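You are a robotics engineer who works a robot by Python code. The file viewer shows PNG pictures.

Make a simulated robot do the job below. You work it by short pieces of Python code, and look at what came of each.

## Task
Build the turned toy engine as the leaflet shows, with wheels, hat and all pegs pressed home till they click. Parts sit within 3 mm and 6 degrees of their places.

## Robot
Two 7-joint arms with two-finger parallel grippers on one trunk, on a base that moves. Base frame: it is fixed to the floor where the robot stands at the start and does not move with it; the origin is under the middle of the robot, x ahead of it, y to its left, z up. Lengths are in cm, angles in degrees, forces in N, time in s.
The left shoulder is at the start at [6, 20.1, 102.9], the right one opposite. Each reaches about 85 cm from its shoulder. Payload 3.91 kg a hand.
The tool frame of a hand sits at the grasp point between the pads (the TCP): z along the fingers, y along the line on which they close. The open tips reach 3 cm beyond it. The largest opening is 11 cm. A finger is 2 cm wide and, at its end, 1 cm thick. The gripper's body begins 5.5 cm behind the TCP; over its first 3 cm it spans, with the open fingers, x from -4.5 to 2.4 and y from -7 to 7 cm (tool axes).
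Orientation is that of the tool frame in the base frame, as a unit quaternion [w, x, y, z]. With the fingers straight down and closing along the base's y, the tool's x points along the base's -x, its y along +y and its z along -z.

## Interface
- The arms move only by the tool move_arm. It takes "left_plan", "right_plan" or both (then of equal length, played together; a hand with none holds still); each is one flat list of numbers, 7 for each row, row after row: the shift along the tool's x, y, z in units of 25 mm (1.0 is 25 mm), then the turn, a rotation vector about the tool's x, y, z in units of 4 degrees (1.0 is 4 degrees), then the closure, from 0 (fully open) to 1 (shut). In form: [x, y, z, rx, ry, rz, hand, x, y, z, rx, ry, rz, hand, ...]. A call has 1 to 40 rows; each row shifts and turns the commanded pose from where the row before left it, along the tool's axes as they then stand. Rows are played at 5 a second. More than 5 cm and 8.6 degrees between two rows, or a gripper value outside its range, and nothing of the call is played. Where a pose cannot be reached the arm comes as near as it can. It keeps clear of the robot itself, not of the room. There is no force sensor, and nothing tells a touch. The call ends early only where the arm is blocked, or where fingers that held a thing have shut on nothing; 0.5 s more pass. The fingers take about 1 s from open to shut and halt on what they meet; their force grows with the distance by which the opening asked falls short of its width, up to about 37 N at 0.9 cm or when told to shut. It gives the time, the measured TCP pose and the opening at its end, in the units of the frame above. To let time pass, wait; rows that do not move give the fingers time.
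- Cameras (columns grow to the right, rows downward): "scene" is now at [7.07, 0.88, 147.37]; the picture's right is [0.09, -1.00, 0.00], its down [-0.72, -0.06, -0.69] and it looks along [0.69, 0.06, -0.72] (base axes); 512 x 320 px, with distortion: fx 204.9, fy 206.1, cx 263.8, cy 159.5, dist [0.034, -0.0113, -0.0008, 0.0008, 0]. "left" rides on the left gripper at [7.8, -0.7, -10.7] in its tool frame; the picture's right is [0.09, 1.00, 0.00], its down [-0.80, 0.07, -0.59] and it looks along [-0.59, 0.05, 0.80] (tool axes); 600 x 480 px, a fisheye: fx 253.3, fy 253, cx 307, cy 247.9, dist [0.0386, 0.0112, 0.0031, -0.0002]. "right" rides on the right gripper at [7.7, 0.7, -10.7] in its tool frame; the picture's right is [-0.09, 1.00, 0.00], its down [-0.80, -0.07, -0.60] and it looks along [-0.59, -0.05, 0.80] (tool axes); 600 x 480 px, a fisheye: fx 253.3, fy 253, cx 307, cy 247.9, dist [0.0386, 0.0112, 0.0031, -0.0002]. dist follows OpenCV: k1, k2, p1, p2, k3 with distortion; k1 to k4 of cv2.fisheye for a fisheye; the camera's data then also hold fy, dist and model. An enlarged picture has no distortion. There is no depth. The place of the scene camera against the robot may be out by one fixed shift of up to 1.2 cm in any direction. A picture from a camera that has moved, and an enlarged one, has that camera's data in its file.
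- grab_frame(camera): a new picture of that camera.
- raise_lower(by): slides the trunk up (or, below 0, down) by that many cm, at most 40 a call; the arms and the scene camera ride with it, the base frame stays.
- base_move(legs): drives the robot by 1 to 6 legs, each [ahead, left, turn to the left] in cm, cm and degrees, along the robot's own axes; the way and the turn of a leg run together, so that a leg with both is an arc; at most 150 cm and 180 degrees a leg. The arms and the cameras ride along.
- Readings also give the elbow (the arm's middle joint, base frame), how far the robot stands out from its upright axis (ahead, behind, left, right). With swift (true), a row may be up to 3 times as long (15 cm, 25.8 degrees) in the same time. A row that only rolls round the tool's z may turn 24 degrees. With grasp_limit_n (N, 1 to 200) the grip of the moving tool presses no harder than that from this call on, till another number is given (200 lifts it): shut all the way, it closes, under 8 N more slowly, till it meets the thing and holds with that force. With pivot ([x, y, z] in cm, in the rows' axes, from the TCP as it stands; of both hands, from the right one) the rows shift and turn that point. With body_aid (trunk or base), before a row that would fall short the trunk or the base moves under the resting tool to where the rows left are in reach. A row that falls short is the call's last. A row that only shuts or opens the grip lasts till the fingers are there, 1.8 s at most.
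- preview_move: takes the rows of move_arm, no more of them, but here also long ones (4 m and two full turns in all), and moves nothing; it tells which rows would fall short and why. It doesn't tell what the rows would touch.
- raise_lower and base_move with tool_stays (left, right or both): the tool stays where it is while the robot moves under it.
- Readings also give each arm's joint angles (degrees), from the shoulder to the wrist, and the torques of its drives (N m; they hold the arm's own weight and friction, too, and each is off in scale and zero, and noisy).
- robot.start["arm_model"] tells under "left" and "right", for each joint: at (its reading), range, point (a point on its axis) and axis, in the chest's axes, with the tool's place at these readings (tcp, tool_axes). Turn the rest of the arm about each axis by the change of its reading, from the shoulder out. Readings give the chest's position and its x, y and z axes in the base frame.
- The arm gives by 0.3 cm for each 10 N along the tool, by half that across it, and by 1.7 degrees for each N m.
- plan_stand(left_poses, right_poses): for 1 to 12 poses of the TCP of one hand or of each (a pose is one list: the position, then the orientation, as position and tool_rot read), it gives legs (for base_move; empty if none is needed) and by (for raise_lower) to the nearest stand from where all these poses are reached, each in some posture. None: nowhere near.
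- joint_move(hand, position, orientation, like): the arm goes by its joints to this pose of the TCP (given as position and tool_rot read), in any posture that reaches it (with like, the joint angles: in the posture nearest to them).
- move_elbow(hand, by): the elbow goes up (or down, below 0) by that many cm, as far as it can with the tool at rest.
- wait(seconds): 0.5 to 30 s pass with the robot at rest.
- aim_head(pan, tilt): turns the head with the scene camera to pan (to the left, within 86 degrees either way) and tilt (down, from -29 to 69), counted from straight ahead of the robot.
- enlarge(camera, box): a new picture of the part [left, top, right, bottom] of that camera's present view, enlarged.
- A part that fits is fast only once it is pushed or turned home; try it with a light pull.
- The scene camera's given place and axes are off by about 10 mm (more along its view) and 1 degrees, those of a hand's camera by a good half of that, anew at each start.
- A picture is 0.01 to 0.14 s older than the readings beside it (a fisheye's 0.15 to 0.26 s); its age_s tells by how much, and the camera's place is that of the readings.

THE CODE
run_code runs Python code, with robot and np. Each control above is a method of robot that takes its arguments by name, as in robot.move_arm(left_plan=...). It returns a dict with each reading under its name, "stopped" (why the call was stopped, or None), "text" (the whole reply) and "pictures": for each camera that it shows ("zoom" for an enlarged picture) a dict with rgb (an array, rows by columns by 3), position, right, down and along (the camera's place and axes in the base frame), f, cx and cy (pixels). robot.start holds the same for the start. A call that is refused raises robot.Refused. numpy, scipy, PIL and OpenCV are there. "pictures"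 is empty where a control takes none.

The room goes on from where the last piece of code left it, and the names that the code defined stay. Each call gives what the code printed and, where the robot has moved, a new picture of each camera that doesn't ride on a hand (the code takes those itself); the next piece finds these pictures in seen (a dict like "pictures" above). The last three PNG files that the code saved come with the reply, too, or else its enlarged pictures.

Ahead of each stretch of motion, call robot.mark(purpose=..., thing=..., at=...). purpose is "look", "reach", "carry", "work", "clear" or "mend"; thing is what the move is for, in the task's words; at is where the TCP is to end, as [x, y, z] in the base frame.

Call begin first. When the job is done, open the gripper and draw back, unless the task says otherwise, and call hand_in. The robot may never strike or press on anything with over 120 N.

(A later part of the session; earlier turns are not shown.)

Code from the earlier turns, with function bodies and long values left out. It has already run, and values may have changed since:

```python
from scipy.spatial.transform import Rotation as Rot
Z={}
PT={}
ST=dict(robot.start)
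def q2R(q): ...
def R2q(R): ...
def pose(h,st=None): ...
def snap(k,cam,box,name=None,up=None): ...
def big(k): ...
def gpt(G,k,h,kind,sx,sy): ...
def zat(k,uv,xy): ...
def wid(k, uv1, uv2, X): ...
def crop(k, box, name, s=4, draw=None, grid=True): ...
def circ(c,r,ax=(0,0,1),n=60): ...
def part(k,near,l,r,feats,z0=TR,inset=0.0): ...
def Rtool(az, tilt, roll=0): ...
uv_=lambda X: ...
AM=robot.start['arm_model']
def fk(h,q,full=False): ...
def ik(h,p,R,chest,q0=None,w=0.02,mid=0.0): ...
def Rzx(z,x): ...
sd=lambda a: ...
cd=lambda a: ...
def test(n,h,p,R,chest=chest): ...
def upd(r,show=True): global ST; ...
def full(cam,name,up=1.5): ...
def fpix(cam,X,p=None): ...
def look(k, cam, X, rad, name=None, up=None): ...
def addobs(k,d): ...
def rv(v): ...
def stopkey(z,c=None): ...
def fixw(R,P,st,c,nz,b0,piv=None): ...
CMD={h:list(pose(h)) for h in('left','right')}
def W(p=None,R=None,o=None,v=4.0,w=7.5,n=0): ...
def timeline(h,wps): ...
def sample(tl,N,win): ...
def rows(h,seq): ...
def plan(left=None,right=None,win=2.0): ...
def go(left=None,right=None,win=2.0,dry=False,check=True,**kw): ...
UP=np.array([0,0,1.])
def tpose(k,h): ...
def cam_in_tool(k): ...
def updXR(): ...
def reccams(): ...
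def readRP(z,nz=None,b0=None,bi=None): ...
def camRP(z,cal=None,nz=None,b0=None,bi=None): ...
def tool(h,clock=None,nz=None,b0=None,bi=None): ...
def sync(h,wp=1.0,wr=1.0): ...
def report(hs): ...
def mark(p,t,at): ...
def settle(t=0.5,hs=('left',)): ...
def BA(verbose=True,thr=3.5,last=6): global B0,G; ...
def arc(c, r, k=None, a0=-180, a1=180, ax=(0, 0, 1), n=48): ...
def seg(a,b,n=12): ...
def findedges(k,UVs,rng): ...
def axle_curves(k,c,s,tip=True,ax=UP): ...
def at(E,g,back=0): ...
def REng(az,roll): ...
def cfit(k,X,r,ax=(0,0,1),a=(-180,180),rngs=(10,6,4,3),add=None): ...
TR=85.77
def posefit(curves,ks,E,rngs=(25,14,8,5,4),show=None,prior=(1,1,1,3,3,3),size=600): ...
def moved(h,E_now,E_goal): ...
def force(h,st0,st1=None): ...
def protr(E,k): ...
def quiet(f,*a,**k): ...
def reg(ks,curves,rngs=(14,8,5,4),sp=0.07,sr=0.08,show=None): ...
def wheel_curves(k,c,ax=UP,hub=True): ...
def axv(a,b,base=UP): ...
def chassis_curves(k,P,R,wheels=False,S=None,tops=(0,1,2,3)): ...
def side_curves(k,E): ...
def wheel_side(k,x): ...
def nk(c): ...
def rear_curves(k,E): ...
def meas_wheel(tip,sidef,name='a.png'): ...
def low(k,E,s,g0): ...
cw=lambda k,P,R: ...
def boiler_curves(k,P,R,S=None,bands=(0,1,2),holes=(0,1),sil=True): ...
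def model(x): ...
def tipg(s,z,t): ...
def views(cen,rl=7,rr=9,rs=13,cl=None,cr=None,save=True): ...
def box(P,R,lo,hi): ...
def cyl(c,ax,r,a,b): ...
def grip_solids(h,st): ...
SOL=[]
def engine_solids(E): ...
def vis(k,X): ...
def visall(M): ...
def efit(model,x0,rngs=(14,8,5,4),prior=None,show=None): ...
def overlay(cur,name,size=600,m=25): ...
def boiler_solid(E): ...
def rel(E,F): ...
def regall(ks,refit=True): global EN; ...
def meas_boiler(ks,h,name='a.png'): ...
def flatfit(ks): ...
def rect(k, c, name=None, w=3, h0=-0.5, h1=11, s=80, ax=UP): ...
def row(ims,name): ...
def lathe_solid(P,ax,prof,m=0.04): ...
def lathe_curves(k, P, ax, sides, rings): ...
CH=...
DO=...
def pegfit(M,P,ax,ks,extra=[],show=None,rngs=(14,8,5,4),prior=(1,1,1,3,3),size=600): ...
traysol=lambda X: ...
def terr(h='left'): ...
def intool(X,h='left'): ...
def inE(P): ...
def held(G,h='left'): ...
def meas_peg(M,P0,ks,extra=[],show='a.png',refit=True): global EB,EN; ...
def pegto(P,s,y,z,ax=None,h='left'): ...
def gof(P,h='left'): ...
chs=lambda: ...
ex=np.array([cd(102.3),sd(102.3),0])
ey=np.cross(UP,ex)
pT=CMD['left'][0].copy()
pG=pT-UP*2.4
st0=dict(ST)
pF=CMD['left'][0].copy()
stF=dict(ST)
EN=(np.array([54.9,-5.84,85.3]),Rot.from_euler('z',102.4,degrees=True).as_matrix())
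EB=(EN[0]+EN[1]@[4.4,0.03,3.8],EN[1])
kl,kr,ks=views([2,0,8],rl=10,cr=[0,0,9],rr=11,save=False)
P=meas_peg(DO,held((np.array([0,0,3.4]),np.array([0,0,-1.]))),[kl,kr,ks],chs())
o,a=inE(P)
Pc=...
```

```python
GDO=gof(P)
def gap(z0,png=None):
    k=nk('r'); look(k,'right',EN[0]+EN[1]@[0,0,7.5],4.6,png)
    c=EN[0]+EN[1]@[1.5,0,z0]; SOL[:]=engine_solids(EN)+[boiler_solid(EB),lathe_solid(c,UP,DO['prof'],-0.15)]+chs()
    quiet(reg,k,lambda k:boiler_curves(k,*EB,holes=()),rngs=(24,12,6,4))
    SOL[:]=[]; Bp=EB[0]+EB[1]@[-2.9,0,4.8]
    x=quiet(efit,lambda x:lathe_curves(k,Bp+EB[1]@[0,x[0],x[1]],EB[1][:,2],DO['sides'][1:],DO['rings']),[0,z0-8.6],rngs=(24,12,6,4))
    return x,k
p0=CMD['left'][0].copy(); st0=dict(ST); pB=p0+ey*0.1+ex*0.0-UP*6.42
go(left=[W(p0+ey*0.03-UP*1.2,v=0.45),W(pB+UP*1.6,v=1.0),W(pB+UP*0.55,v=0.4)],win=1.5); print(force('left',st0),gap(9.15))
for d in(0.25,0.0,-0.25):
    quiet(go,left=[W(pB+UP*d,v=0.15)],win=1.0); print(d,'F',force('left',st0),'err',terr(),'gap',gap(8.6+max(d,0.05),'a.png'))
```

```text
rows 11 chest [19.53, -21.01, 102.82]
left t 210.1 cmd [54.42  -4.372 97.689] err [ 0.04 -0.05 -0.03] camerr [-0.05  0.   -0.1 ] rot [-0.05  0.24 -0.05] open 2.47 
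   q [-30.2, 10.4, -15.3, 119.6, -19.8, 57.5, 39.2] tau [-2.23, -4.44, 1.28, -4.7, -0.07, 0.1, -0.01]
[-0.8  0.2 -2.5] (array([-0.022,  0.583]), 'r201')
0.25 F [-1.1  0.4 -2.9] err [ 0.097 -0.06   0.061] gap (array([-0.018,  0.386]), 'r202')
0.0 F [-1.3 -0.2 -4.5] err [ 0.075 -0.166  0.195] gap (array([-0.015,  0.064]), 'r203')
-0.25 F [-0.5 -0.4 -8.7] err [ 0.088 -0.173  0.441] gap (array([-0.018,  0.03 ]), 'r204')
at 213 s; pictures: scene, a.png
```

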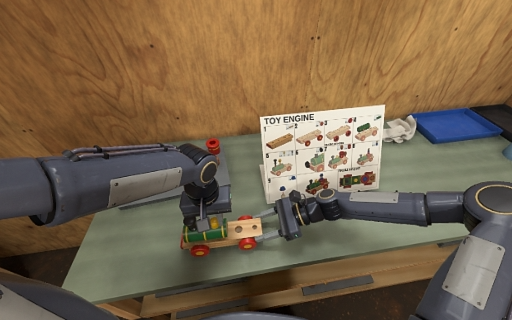

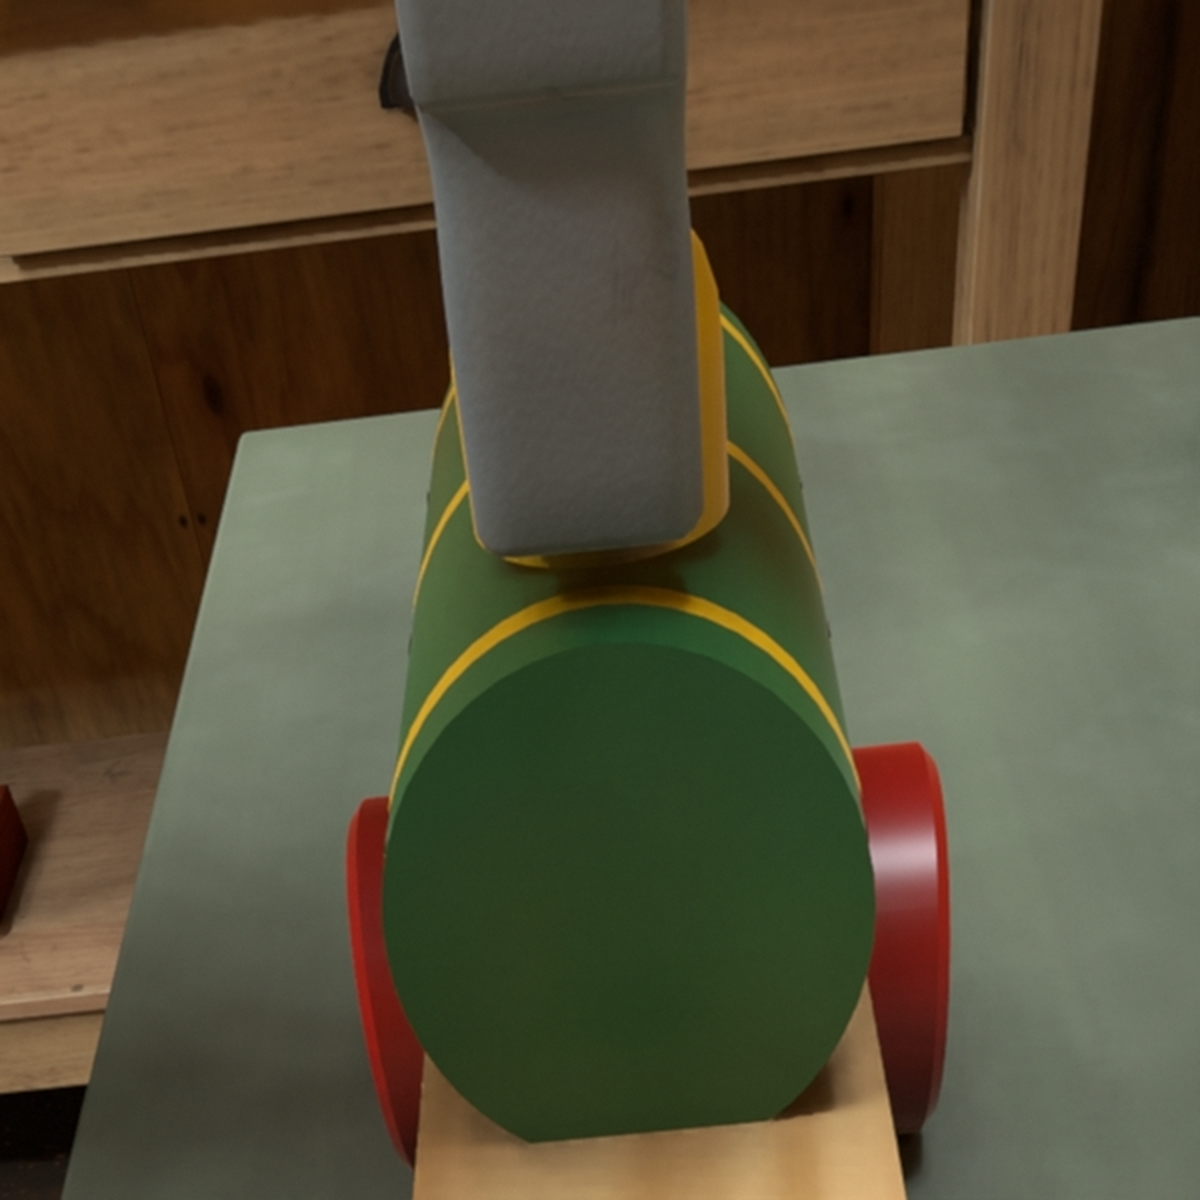

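```python
c=EB[0]+EB[1]@[-2.9,0,4.8]
row([rect(k,c,w=2,h0=-2,h1=3,s=110) for k in('r201','r202','r203','r204')],'a.png')
for k in('r201','r202','r203','r204'):
    s=Z[k]['st']; print(k,s['left_position'],s['right_position'],s['right_joint torques'],s['left_joint torques'],force('right',st0,s))
```

```text
r201 [54.4, -4.44, 97.71] [57.42, -17.57, 89.03] [-4.22, -12.54, 4.45, -0.51, 0.26, -0.12, 0.04] [-2.23, -4.44, 1.28, -4.7, -0.07, 0.1, -0.01] [ 0.2  0.3 -0.3]
r202 [54.29, -4.46, 97.49] [57.42, -17.57, 89.03] [-4.32, -12.68, 4.43, -0.63, 0.23, -0.05, 0.01] [-2.21, -4.32, 0.65, -4.71, 0.02, 0.17, -0.06] [ 0.1 -0.1 -0. ]
r203 [54.45, -4.5, 97.35] [57.42, -17.57, 89.03] [-3.94, -12.24, 4.39, -0.64, 0.2, 0.05, 0.02] [-2.45, -3.68, 0.93, -4.18, 0.05, 0.15, 0.01] [-0.2 -1.1  0.2]
r204 [54.46, -4.52, 97.34] [57.42, -17.59, 89.03] [-4.41, -12.64, 4.4, -0.44, 0.24, 0.1, 0.05] [-1.7, -2.55, 0.56, -3.64, 0.09, 0.0, -0.12] [-0.5 -0.5  0.3]
at 213 s; pictures: a.png
```

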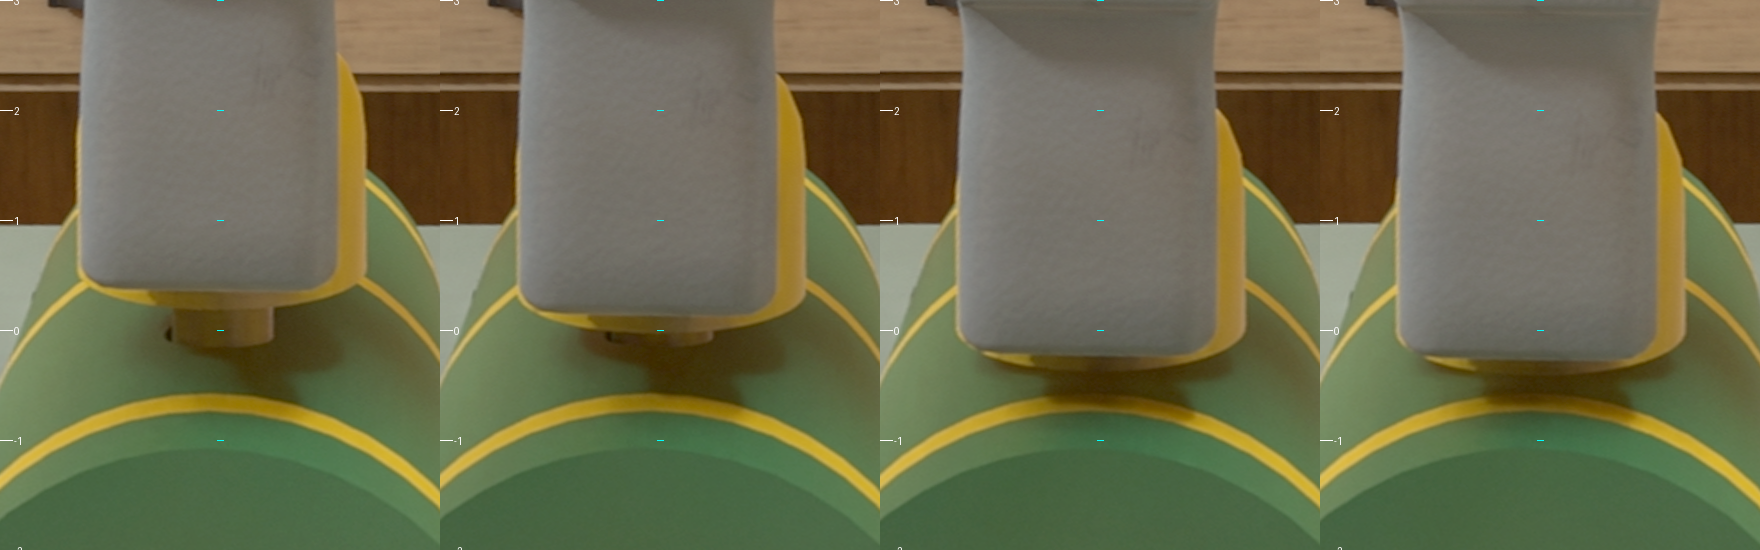

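```python
quiet(go,left=[W(pB-UP*0.9,v=0.2),W(n=1)],win=1.0); print('F',force('left',st0),'err',terr(),'gap',gap(8.63,'a.png'))
for d in(0.0,0.2):
    quiet(go,left=[W(pB+UP*d,v=0.3)],win=1.0); print(d,'F',force('left',st0),force('right',st0),'err',terr(),'gap',gap(8.65,'b.png'))
```

```text
F [  1.   -1.2 -27.3] err [ 0.02  -0.19   0.919] gap (array([-0.019,  0.027]), 'r205')
0.0 F [-5.3 -0.8 -1.2] [-0.1  0.4  0.3] err [-0.046 -0.07   0.113] gap (array([-0.009,  0.03 ]), 'r206')
0.2 F [-1.6 -0.1  3.9] [1.2 0.1 1.2] err [-0.055 -0.085 -0.139] gap (array([-0.019,  0.026]), 'r207')
at 215 s; pictures: scene, a.png, b.png
```

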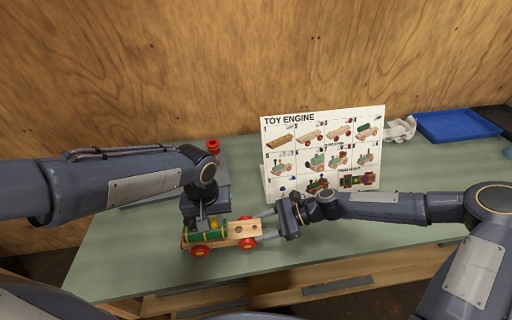

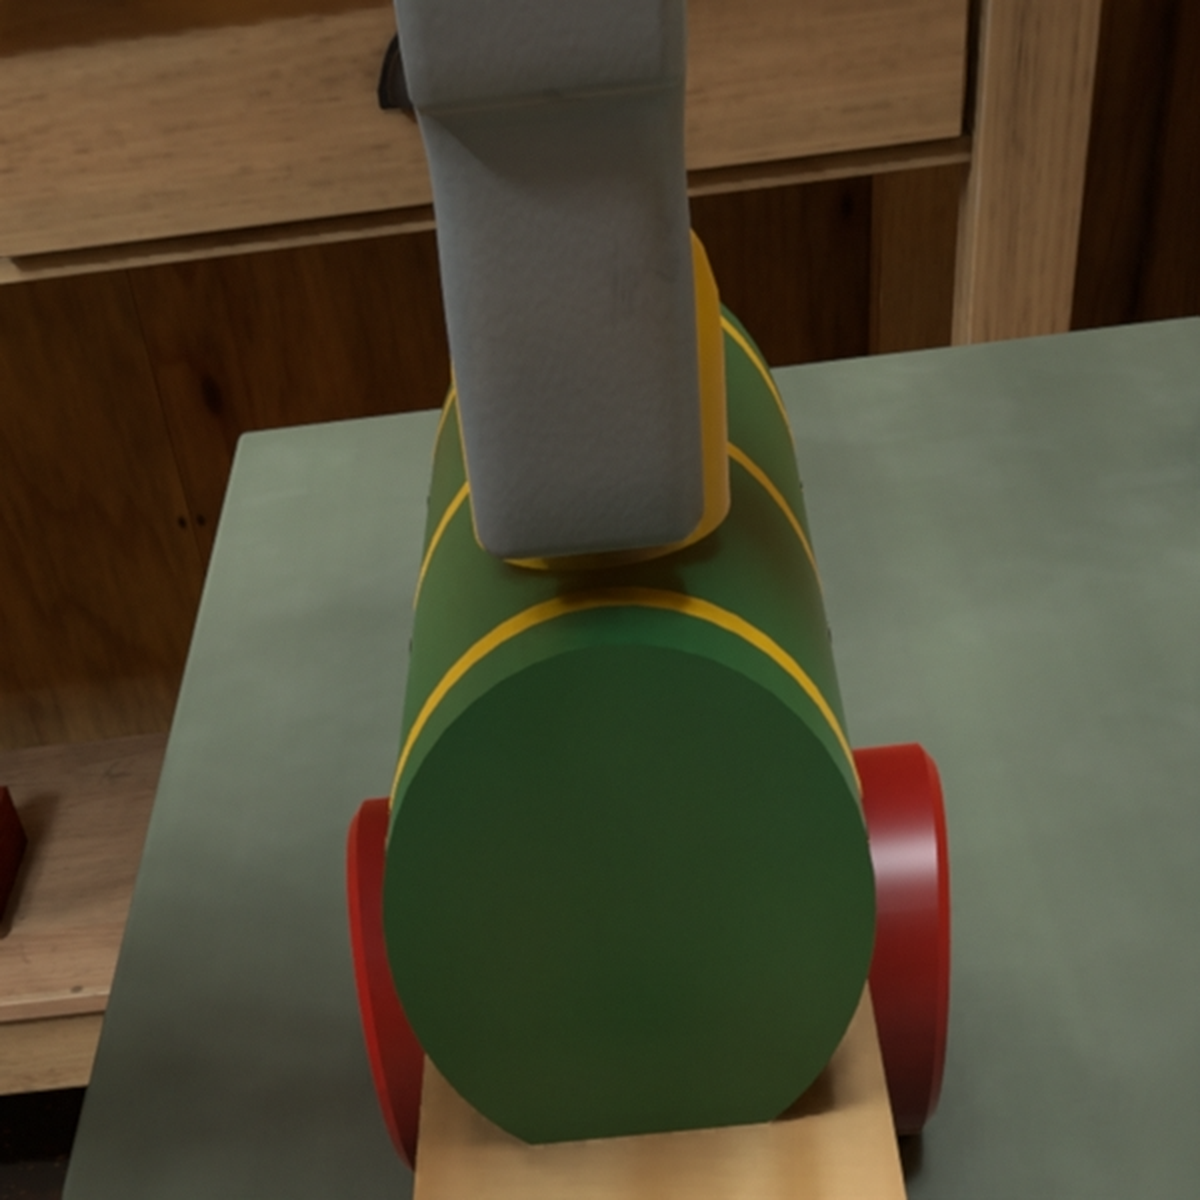

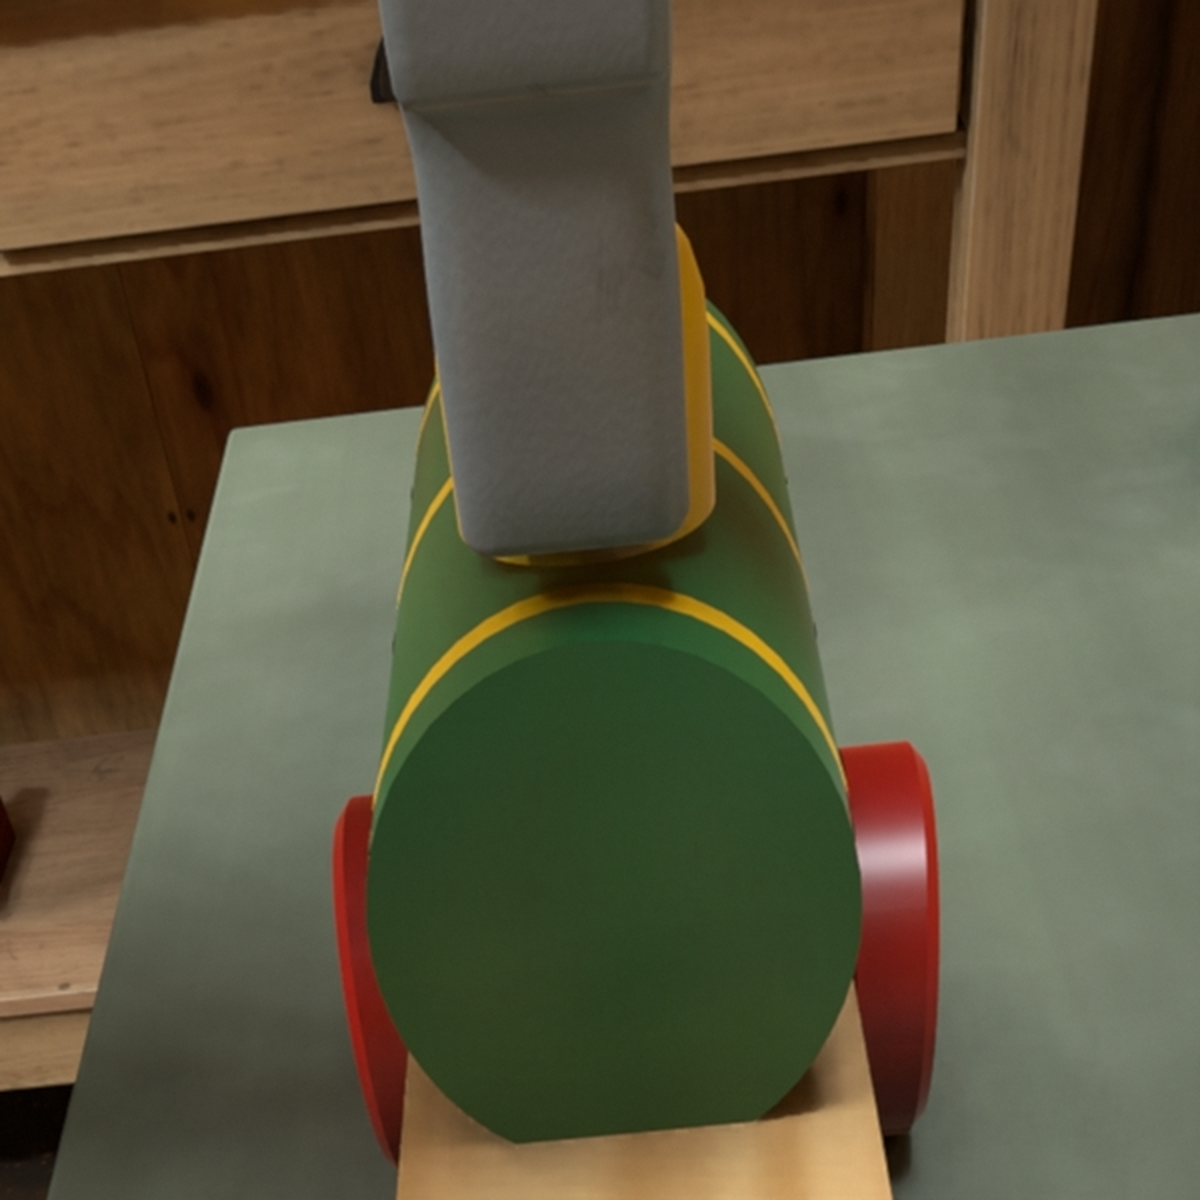

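```python
for d in(0.42,):
    quiet(go,left=[W(pB+UP*d,v=0.3)],win=1.0); print(d,'F',force('left',st0),force('right',st0),'err',terr(),'gap',gap(8.7,'b.png'))
report(['left','right'])
```

```text
0.42 F [-0.5 -0.4 -3.5] [-0.1  0.5  0.5] err [-0.043 -0.131  0.048] gap (array([0.03 , 0.145]), 'r208')
left t 216.9 cmd [54.42  -4.372 97.559] err [-0.06 -0.21 -0.06] camerr [-0.04 -0.13  0.05] rot [ 0.04  0.03 -0.05] open 2.47 
   q [-30.1, 10.5, -15.1, 119.8, -20.0, 57.1, 39.7] tau [-2.21, -4.46, 0.82, -4.76, 0.11, -0.02, -0.05]
right t 216.9 cmd [ 57.39  -17.593  88.986] err [0.02 0.03 0.04] camerr [ 0.3  -0.2   0.06] rot [0.07 0.07 0.75] open 5.6 
   q [29.8, 61.2, 44.0, 111.1, 16.8, 32.9, 65.0] tau [-4.66, -12.83, 4.74, -0.47, 0.29, 0.02, 0.06]
at 217 s; pictures: scene, b.png
```

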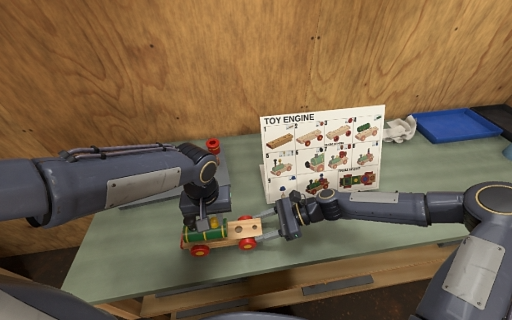

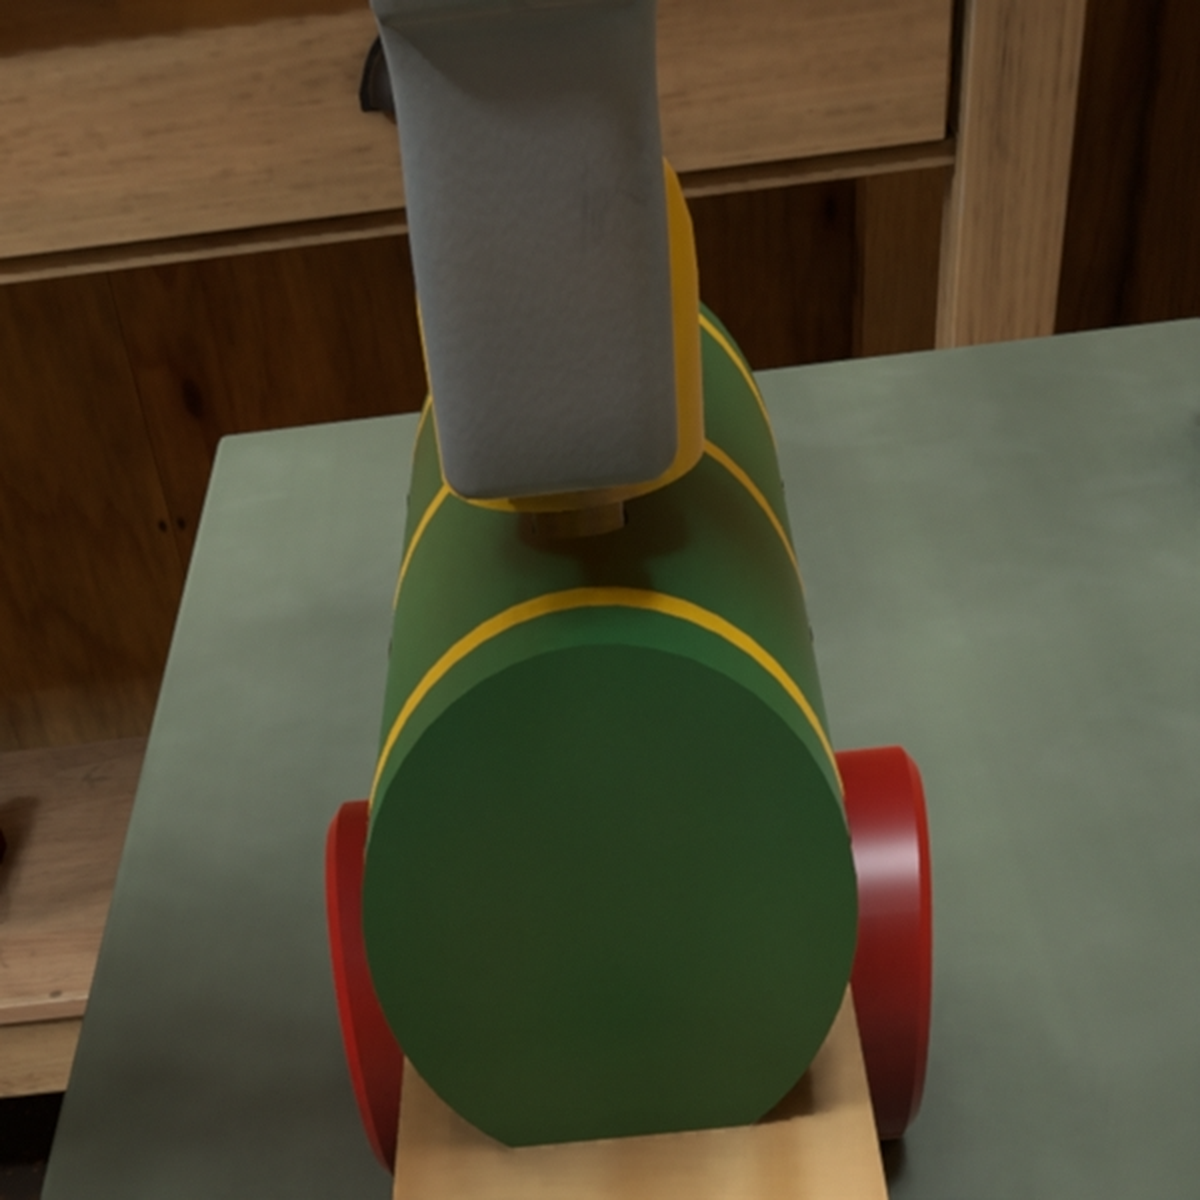

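```python
mark('work','dome',pB)
go(left=[W(pB+UP*3.2,v=1.1),W(n=1),W(pB+UP*1.5,v=0.8),W(pB+UP*0.6,v=0.4)],win=1.0); st1=dict(ST); print(force('left',st0))
go(left=[W(pB-UP*0.7,v=0.3)],win=1.0); print('F',force('left',st1),'gap',gap(8.63,'a.png'))
go(left=[W(pB-UP*0.1,v=0.4),W(pB+UP*0.1,v=0.1)],win=1.0); print('F',force('left',st1),force('right',st1),'gap',gap(8.65,'b.png'))
```

```text
rows 9 chest [19.61, -20.94, 102.9]
left t 219.7 cmd [54.42  -4.372 97.739] err [0.1  0.04 0.1 ] camerr [ 0.1  -0.11 -0.05] rot [-0.28  0.33 -0.07] open 2.47 
   q [-29.6, 10.5, -14.9, 119.3, -19.6, 57.6, 38.9] tau [-2.09, -5.15, 0.64, -6.12, -0.39, -0.09, -0.07]
[ 1.   1.7 -0.1]
rows 6 chest [19.59, -21.13, 102.93]
left t 221.1 cmd [54.42  -4.372 96.439] err [0.12 0.01 0.83] camerr [ 0.03 -0.05  0.68] rot [-0.09  0.08 -0.09] open 2.47 
   q [-29.4, 11.1, -15.0, 119.9, -19.9, 56.2, 39.2] tau [-0.19, 0.46, -0.69, -0.76, -0.36, -0.58, -0.04]
F [  1.9  -1.5 -24. ] gap (array([0.005, 0.025]), 'r209')
rows 5 chest [19.71, -21.01, 102.86]
left t 222.2 cmd [54.42  -4.372 97.239] err [-0.12 -0.05 -0.08] camerr [ 0.   -0.06  0.11] rot [-0.03 -0.17  0.01] open 2.47 
   q [-29.6, 10.5, -14.9, 120.3, -20.2, 56.2, 39.6] tau [-1.86, -5.39, 0.66, -4.73, -0.06, 0.85, -0.11]
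F [-4.9  0.6  1.6] [ 0.1 -2.2  1. ] gap (array([0.015, 0.043]), 'r210')
at 222 s; pictures: scene, a.png, b.png
```

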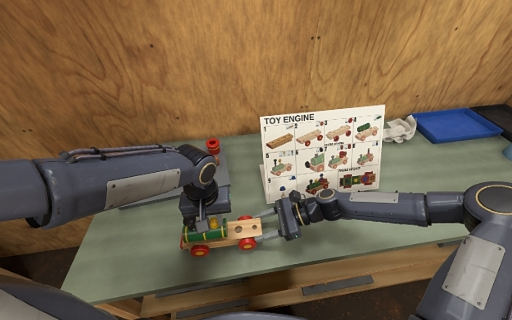

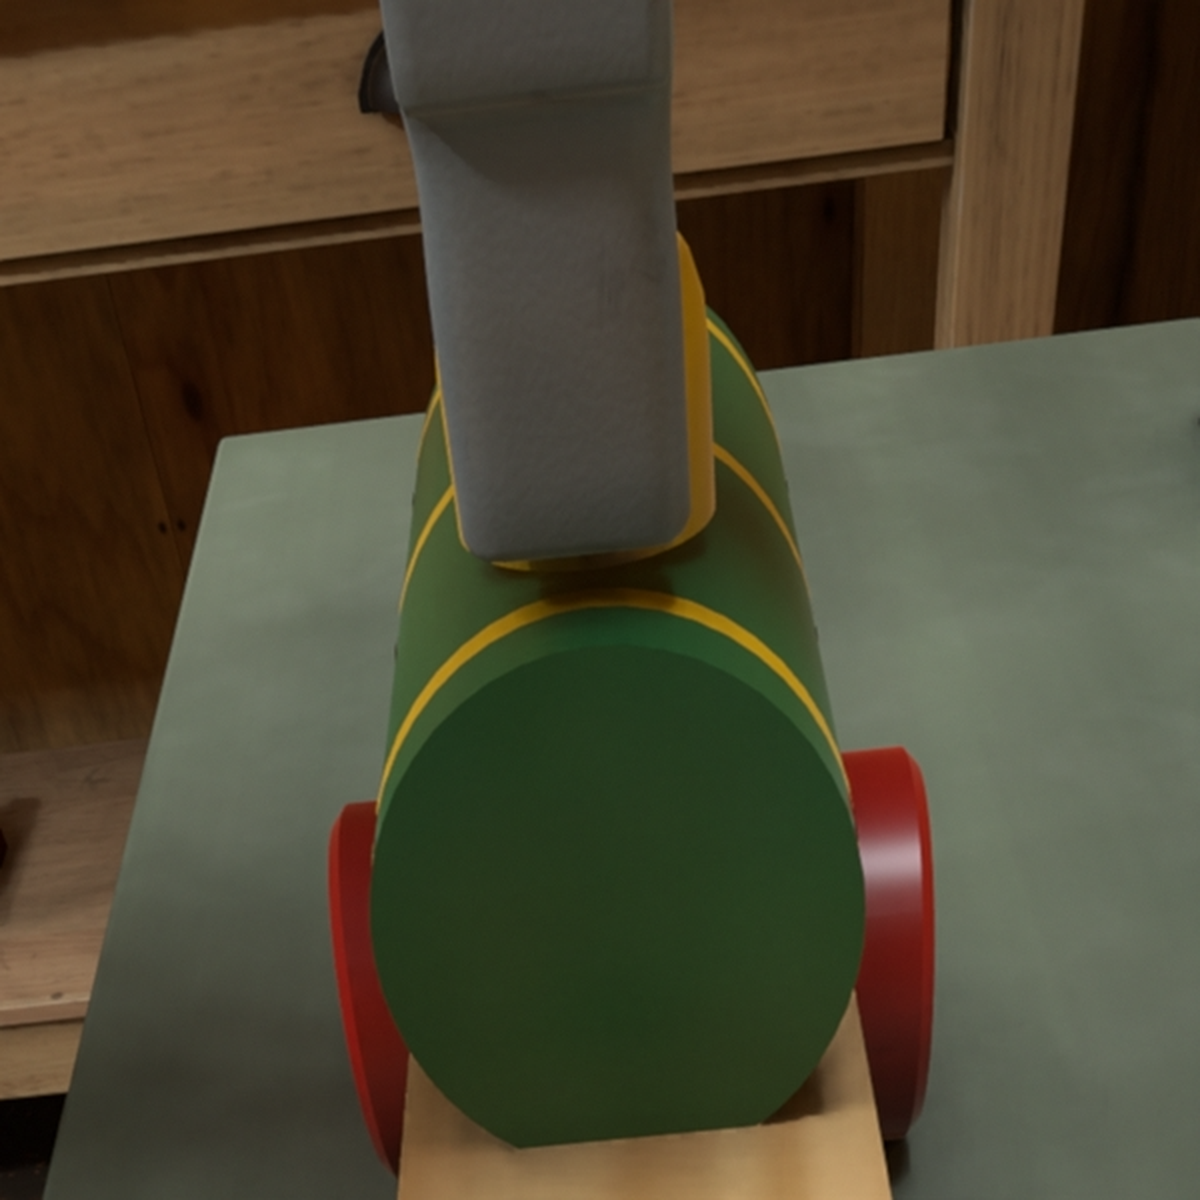

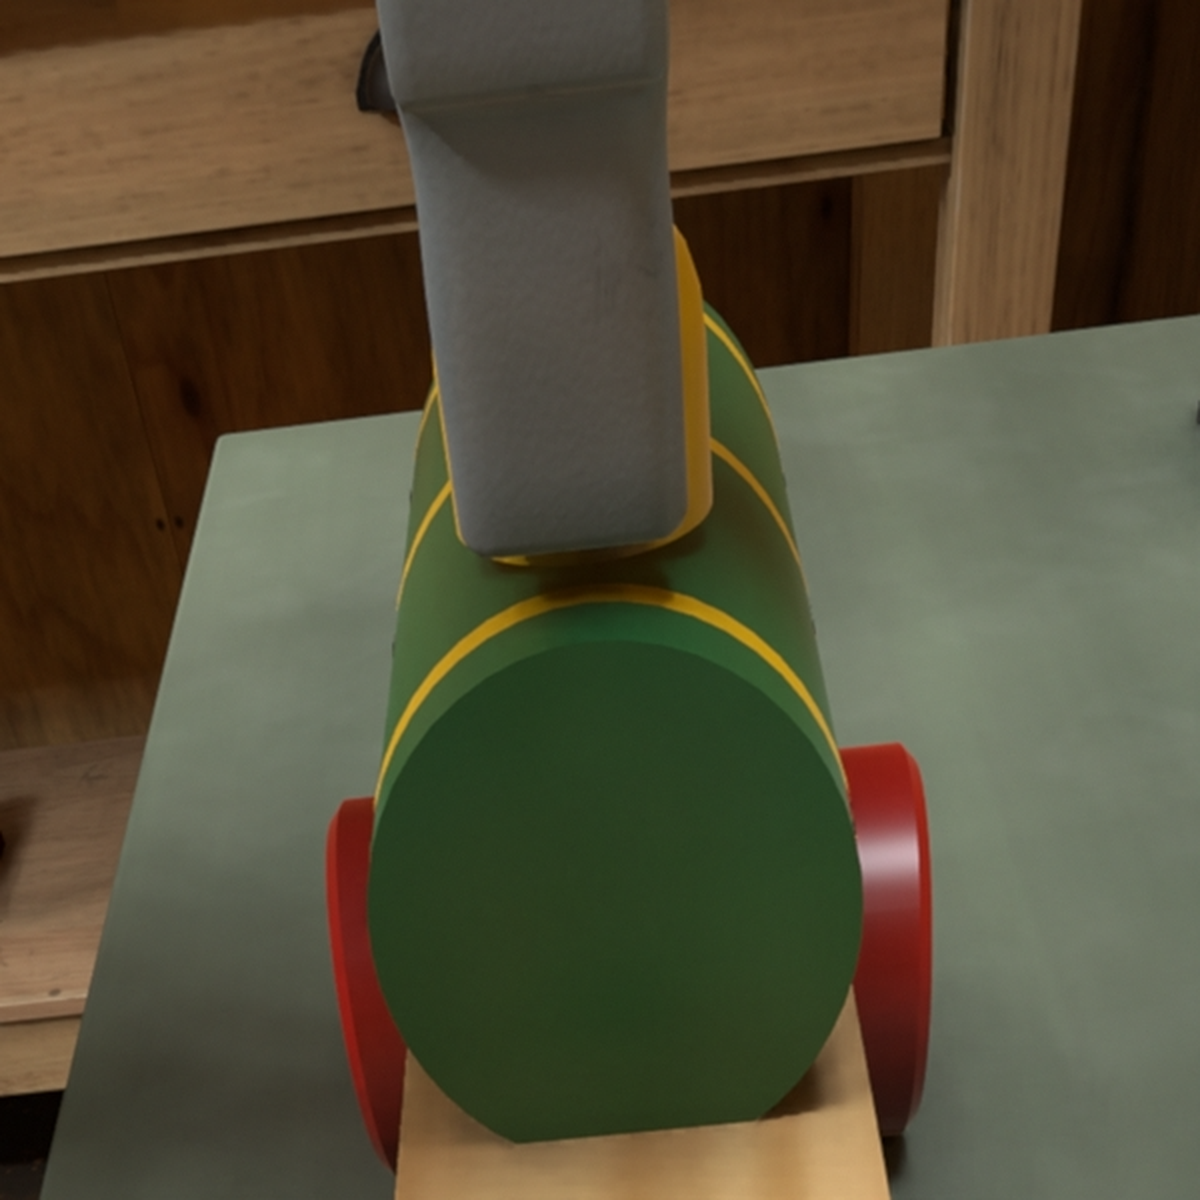

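```python
mark('work','dome',pB+UP*0.7)
go(left=[W(n=2),W(pB+UP*0.75,v=0.25)],win=1.0,grasp_limit_n=4); print('F',force('left',st1),force('right',st1),'gap',gap(8.65,'b.png'))
```

```text
rows 6 chest [19.69, -21.01, 102.89]
left t 223.9 cmd [54.42  -4.372 97.889] err [-0.03 -0.02 -0.04] camerr [-0.03 -0.13  0.13] rot [-0.1   0.    0.01] open 2.54 
   q [-29.8, 10.0, -14.7, 119.6, -19.9, 57.6, 39.6] tau [-2.72, -5.52, 1.17, -5.76, -0.08, 0.18, -0.03]
F [-2.1 -1.1  1.9] [ 0.6 -0.5  0.9] gap (array([0.021, 0.02 ]), 'r211')
at 224 s; pictures: scene, b.png
```

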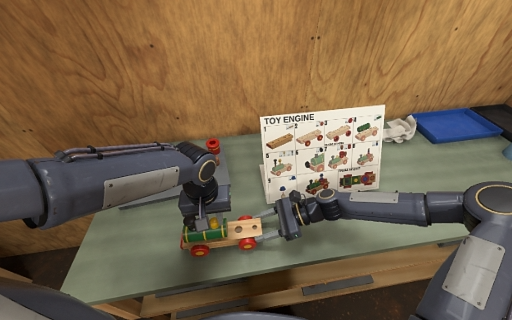

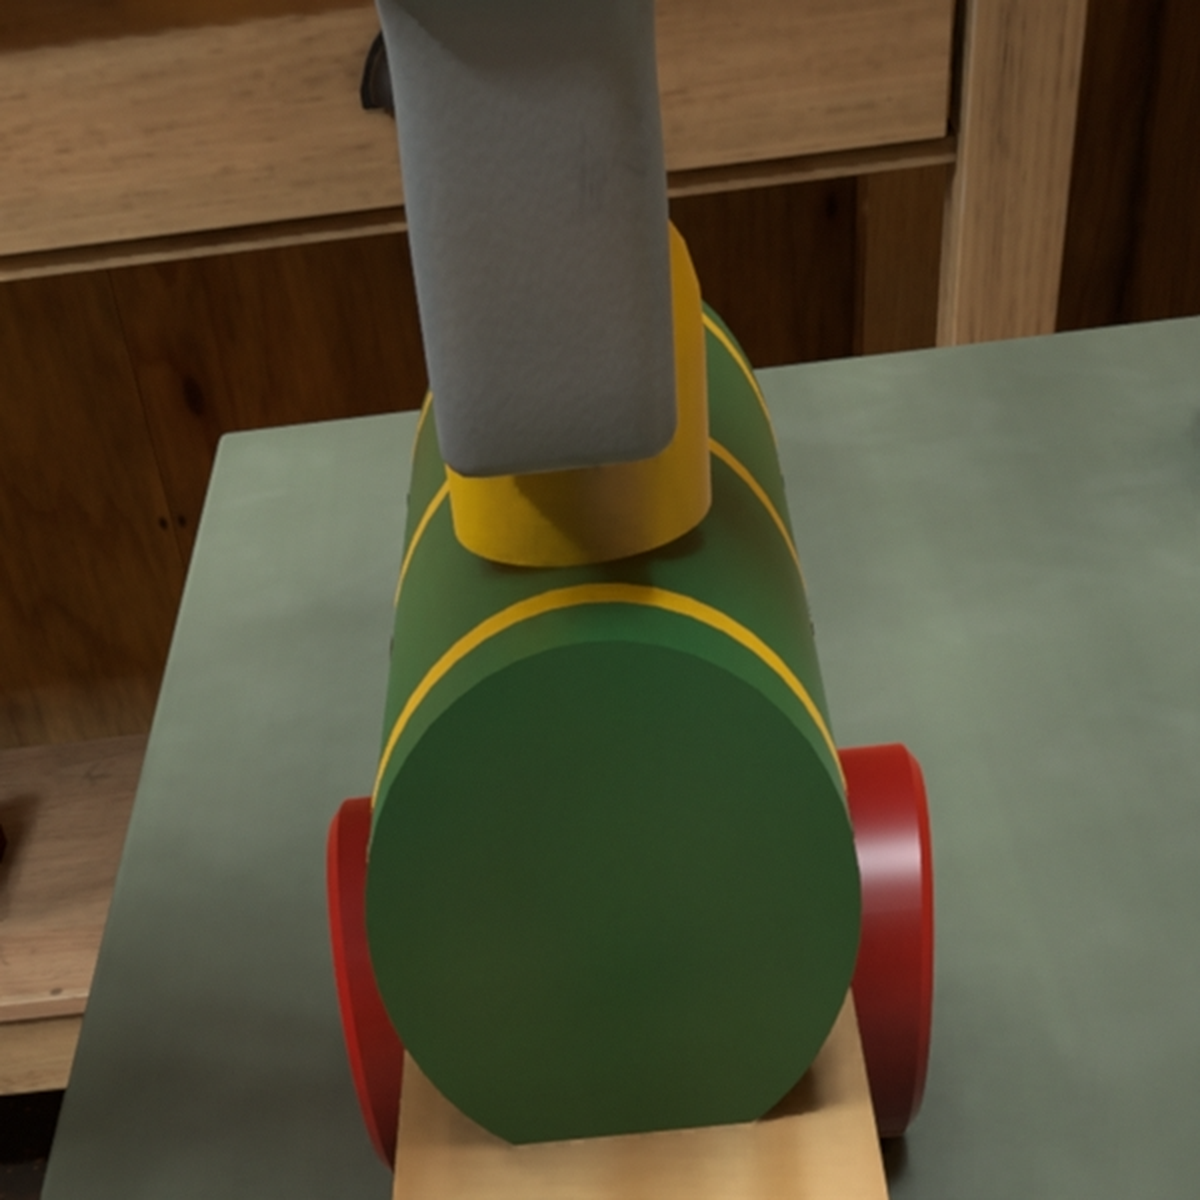

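```python
cK=np.array([81.75,10.82,TR])
kr=nk('r'); look(kr,'right',cK+UP*1,3.5,'a.png'); ks=nk('s'); look(ks,'scene',cK+UP*1,9)
row([rect(k,cK,w=3,h0=-1.5,h1=3.5,s=120) for k in(kr,'r148')],'b.png')
EN=(np.array([54.88,-5.87,85.3]),Rot.from_euler('z',102.4,degrees=True).as_matrix()); EB=(EN[0]+EN[1]@[4.4,0.0,3.8],EN[1]); ex,ey=EN[1][:,0],EN[1][:,1]
fD=EN[0]+EN[1]@[10.0,0,6.0]
for th in(0,10,20):
  for roll in(0,15,-15):
    R=rv(ex*roll)@Rzx(-ex*cd(th)-UP*sd(th),UP); test(f'ins {th} {roll}','left',fD-R[:,2]*3.2,R)
R=Rzx(-ex*cd(12)-UP*sd(12),UP); test('back','left',fD-R[:,2]*8,R)
for az in(12,45,75,102):
    R=Rtool(az,12); test(f'pick {az}','left',cK-R[:,2]*3.2,R)
print(AM['left']['range'])
```

```text
ins 0 0                [ 76.  44.  28. 110.  34.  80.  30.] err 0.00 marg 35 [ 31.  29. 118.]
ins 0 15               [ 75.  44.  28. 110.  35.  80.  45.] err 0.00 marg 35 [ 31.  29. 118.]
ins 0 -15              [ 76.  45.  29. 110.  34.  80.  15.] err 0.00 marg 35 [ 31.  29. 118.]
ins 10 0               [ 69.  35.  21. 113.  36.  77.  30.] err 0.00 marg 38 [ 32.  26. 123.]
ins 10 15              [ 69.  37.  23. 111.  34.  78.  47.] err 0.00 marg 37 [ 33.  26. 122.]
ins 10 -15             [ 69.  35.  20. 114.  38.  76.  13.] err 0.00 marg 38 [ 32.  26. 123.]
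ins 20 0               [ 61.  27.  14. 115.  37.  73.  31.] err 0.00 marg 37 [ 33.  22. 127.]
ins 20 15              [ 62.  30.  18. 112.  32.  75.  50.] err 0.00 marg 40 [ 34.  23. 125.]
ins 20 -15             [ 61.  26.  11. 119.  42.  71.  12.] err 0.00 marg 33 [ 33.  22. 127.]
back                   [ 73.  33.  22. 107.  32.  83.  33.] err 0.00 marg 32 [ 31.  26. 123.]
pick 12                [  4.  46.  -8.  71. -19.  49.  12.] err 0.00 marg 66 [ 50.   9. 124.]
pick 45                [ -4.  50. -19.  69. -16.  52.  46.] err 0.00 marg 63 [ 51.   5. 124.]
pick 75                [-10.  55. -30.  62.  -8.  59.  71.] err 0.00 marg 56 [ 53.   1. 123.]
pick 102               [-12.  62. -40.  54.   2.  69.  93.] err 0.00 marg 46 [ 55.  -1. 120.]
[[-129.0, 129.0], [-84.0, 118.0], [-147.0, 147.0], [2.0, 152.0], [-164.0, 164.0], [-115.0, 115.0], [-172.0, 172.0]]
at 224 s; pictures: a.png, b.png
```

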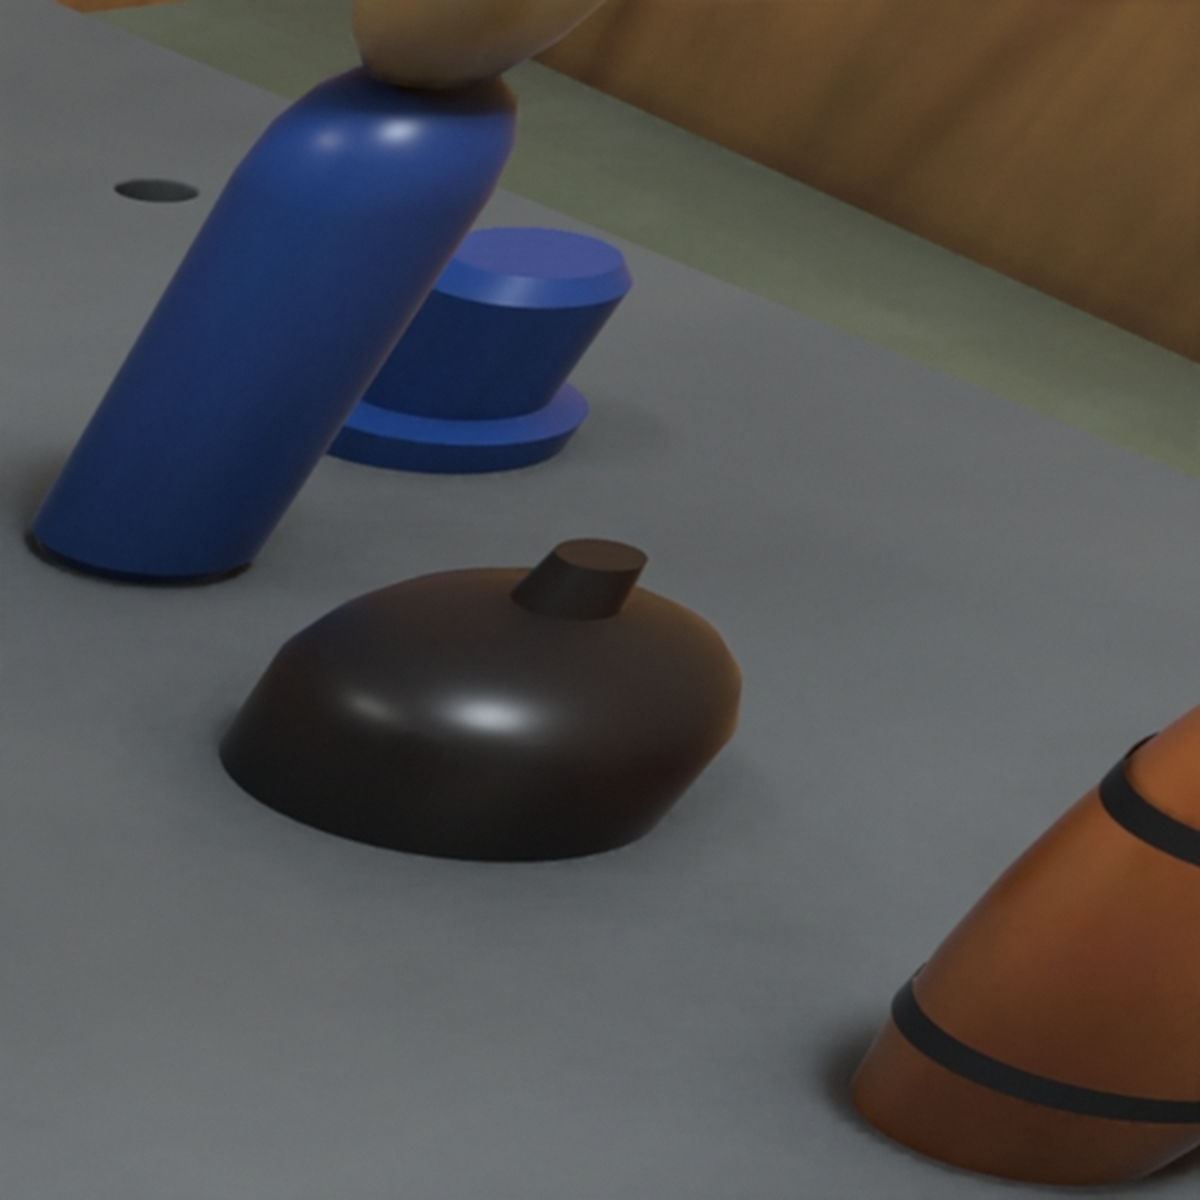

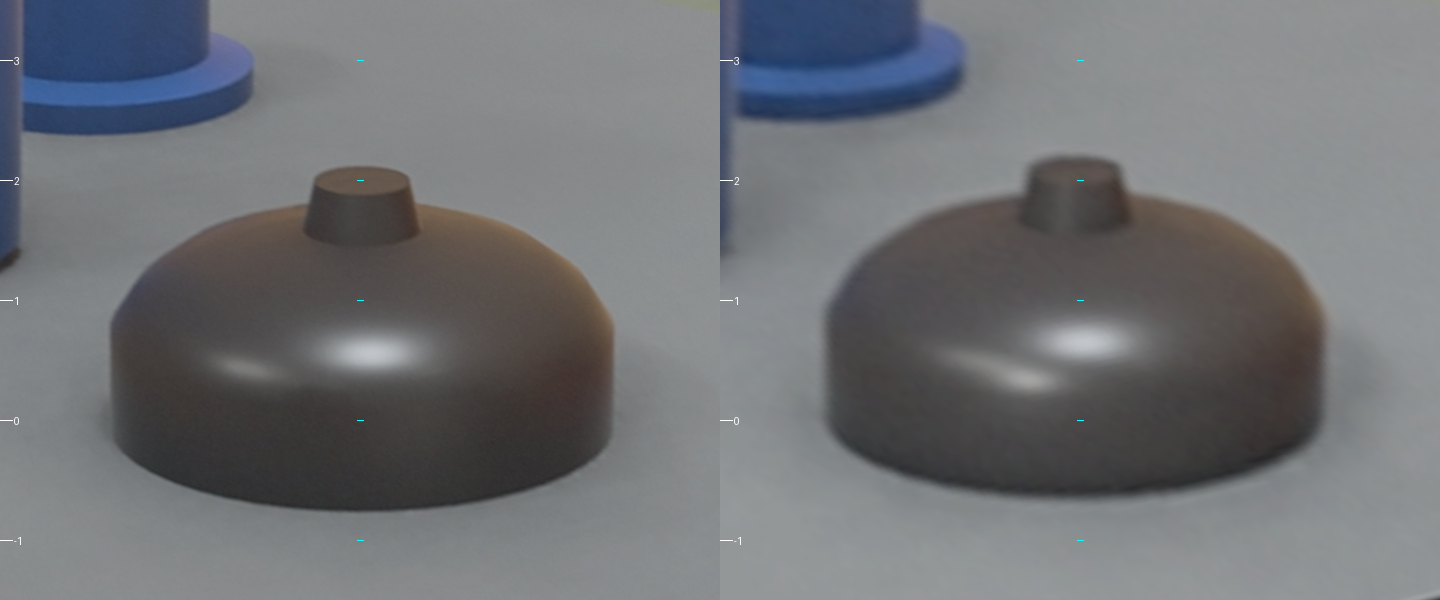

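```python
RK=Rtool(42,5); gK=cK+UP*0.52-RK[:,2]*2.7; p0=CMD['left'][0].copy()
mark('clear','dome',p0+UP*3.8)
go(left=[W(o=3.8,n=1),W(n=1),W(p0+UP*3.8,v=1.9)],win=1.0,grasp_limit_n=200)
mark('reach','smokebox door',gK)
go(left=[W(gK+[-3,-2,8],RK,o=5.4),W(gK+UP*4,v=3),W(gK+UP*1.2,v=1.4)]); settle()
kl=nk('l'); look(kl,'left',cK+UP*1,5,'a.png'); kr=nk('r'); look(kr,'right',cK+UP*1.5,5,'b.png')
DR=dict(prof=[(0,2.1),(.8,2.1),(1.2,1.75),(1.5,1.1),(1.6,.5),(2.0,.41)],sides=[(.05,2.1,.75,2.1)],rings=[(0,2.1,-85,85),(2.0,.41,-180,180)])
P=pegfit(DR,cK,UP,[kl,kr],prior=(1,1,1,.01,.01),show='c.png'); print(P[0]-cK,intool(P[0]))
P=pegfit(DR,cK,UP,[kl],prior=(1,1,1,.01,.01)); print(P[0]-cK,intool(P[0]))
kdl=nk('l'); look(kdl,'left',PT['drvtop']-UP*3,6); kbl=nk('l'); look(kbl,'left',PT['bartop']-UP*1.5,5)
print(gap(8.63))
```

```text
rows 5 chest [19.67, -21.01, 102.88]
left t 225.9 cmd [ 54.42   -4.372 101.689] err [-0.01 -0.01  0.03] camerr [-0.11  0.02  0.01] rot [-0.05  0.03  0.02] open 3.75 
   q [-31.3, 6.4, -13.4, 115.5, -19.2, 65.8, 39.6] tau [-2.09, -3.65, 0.79, -5.49, -0.09, -0.05, -0.08]
rows 13 chest [19.74, -21.06, 102.72]
left t 228.7 cmd [81.575 10.663 90.18 ] err [-0.03  0.08 -0.01] camerr [-0.03  0.02  0.02] rot [-0.1   0.33  0.07] open 5.34 
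   q [-2.3, 50.8, -20.3, 60.9, -7.5, 62.5, 34.9] tau [-6.11, -15.79, -0.37, -5.98, -0.08, -0.16, -0.01]
left t 229.2 cmd [81.575 10.663 90.18 ] err [-0.02  0.1  -0.01] camerr [-0.03  0.03  0.03] rot [-0.09  0.31  0.08] open 5.34 
   q [-2.3, 50.8, -20.4, 60.9, -7.5, 62.5, 34.9] tau [-6.59, -16.08, -0.2, -6.0, -0.06, -0.06, -0.05]
fit [ 0.    -0.    -0.001 -0.    -0.001] sd [0.003 0.003 0.004 0.01  0.01 ] n 158 / 160 med 0.93 inl 0.83
[-0.054  0.029  0.069] [0.145 0.002 4.372]
fit [-0.001 -0.001  0.002  0.001 -0.001] sd [0.006 0.006 0.013 0.01  0.01 ] n 79 / 80 med 0.46 inl 0.96
[-0.054  0.035  0.06 ] [0.142 0.007 4.381]
(array([0.013, 0.016]), 'r218')
at 229 s; pictures: scene, a.png, b.png, c.png
```

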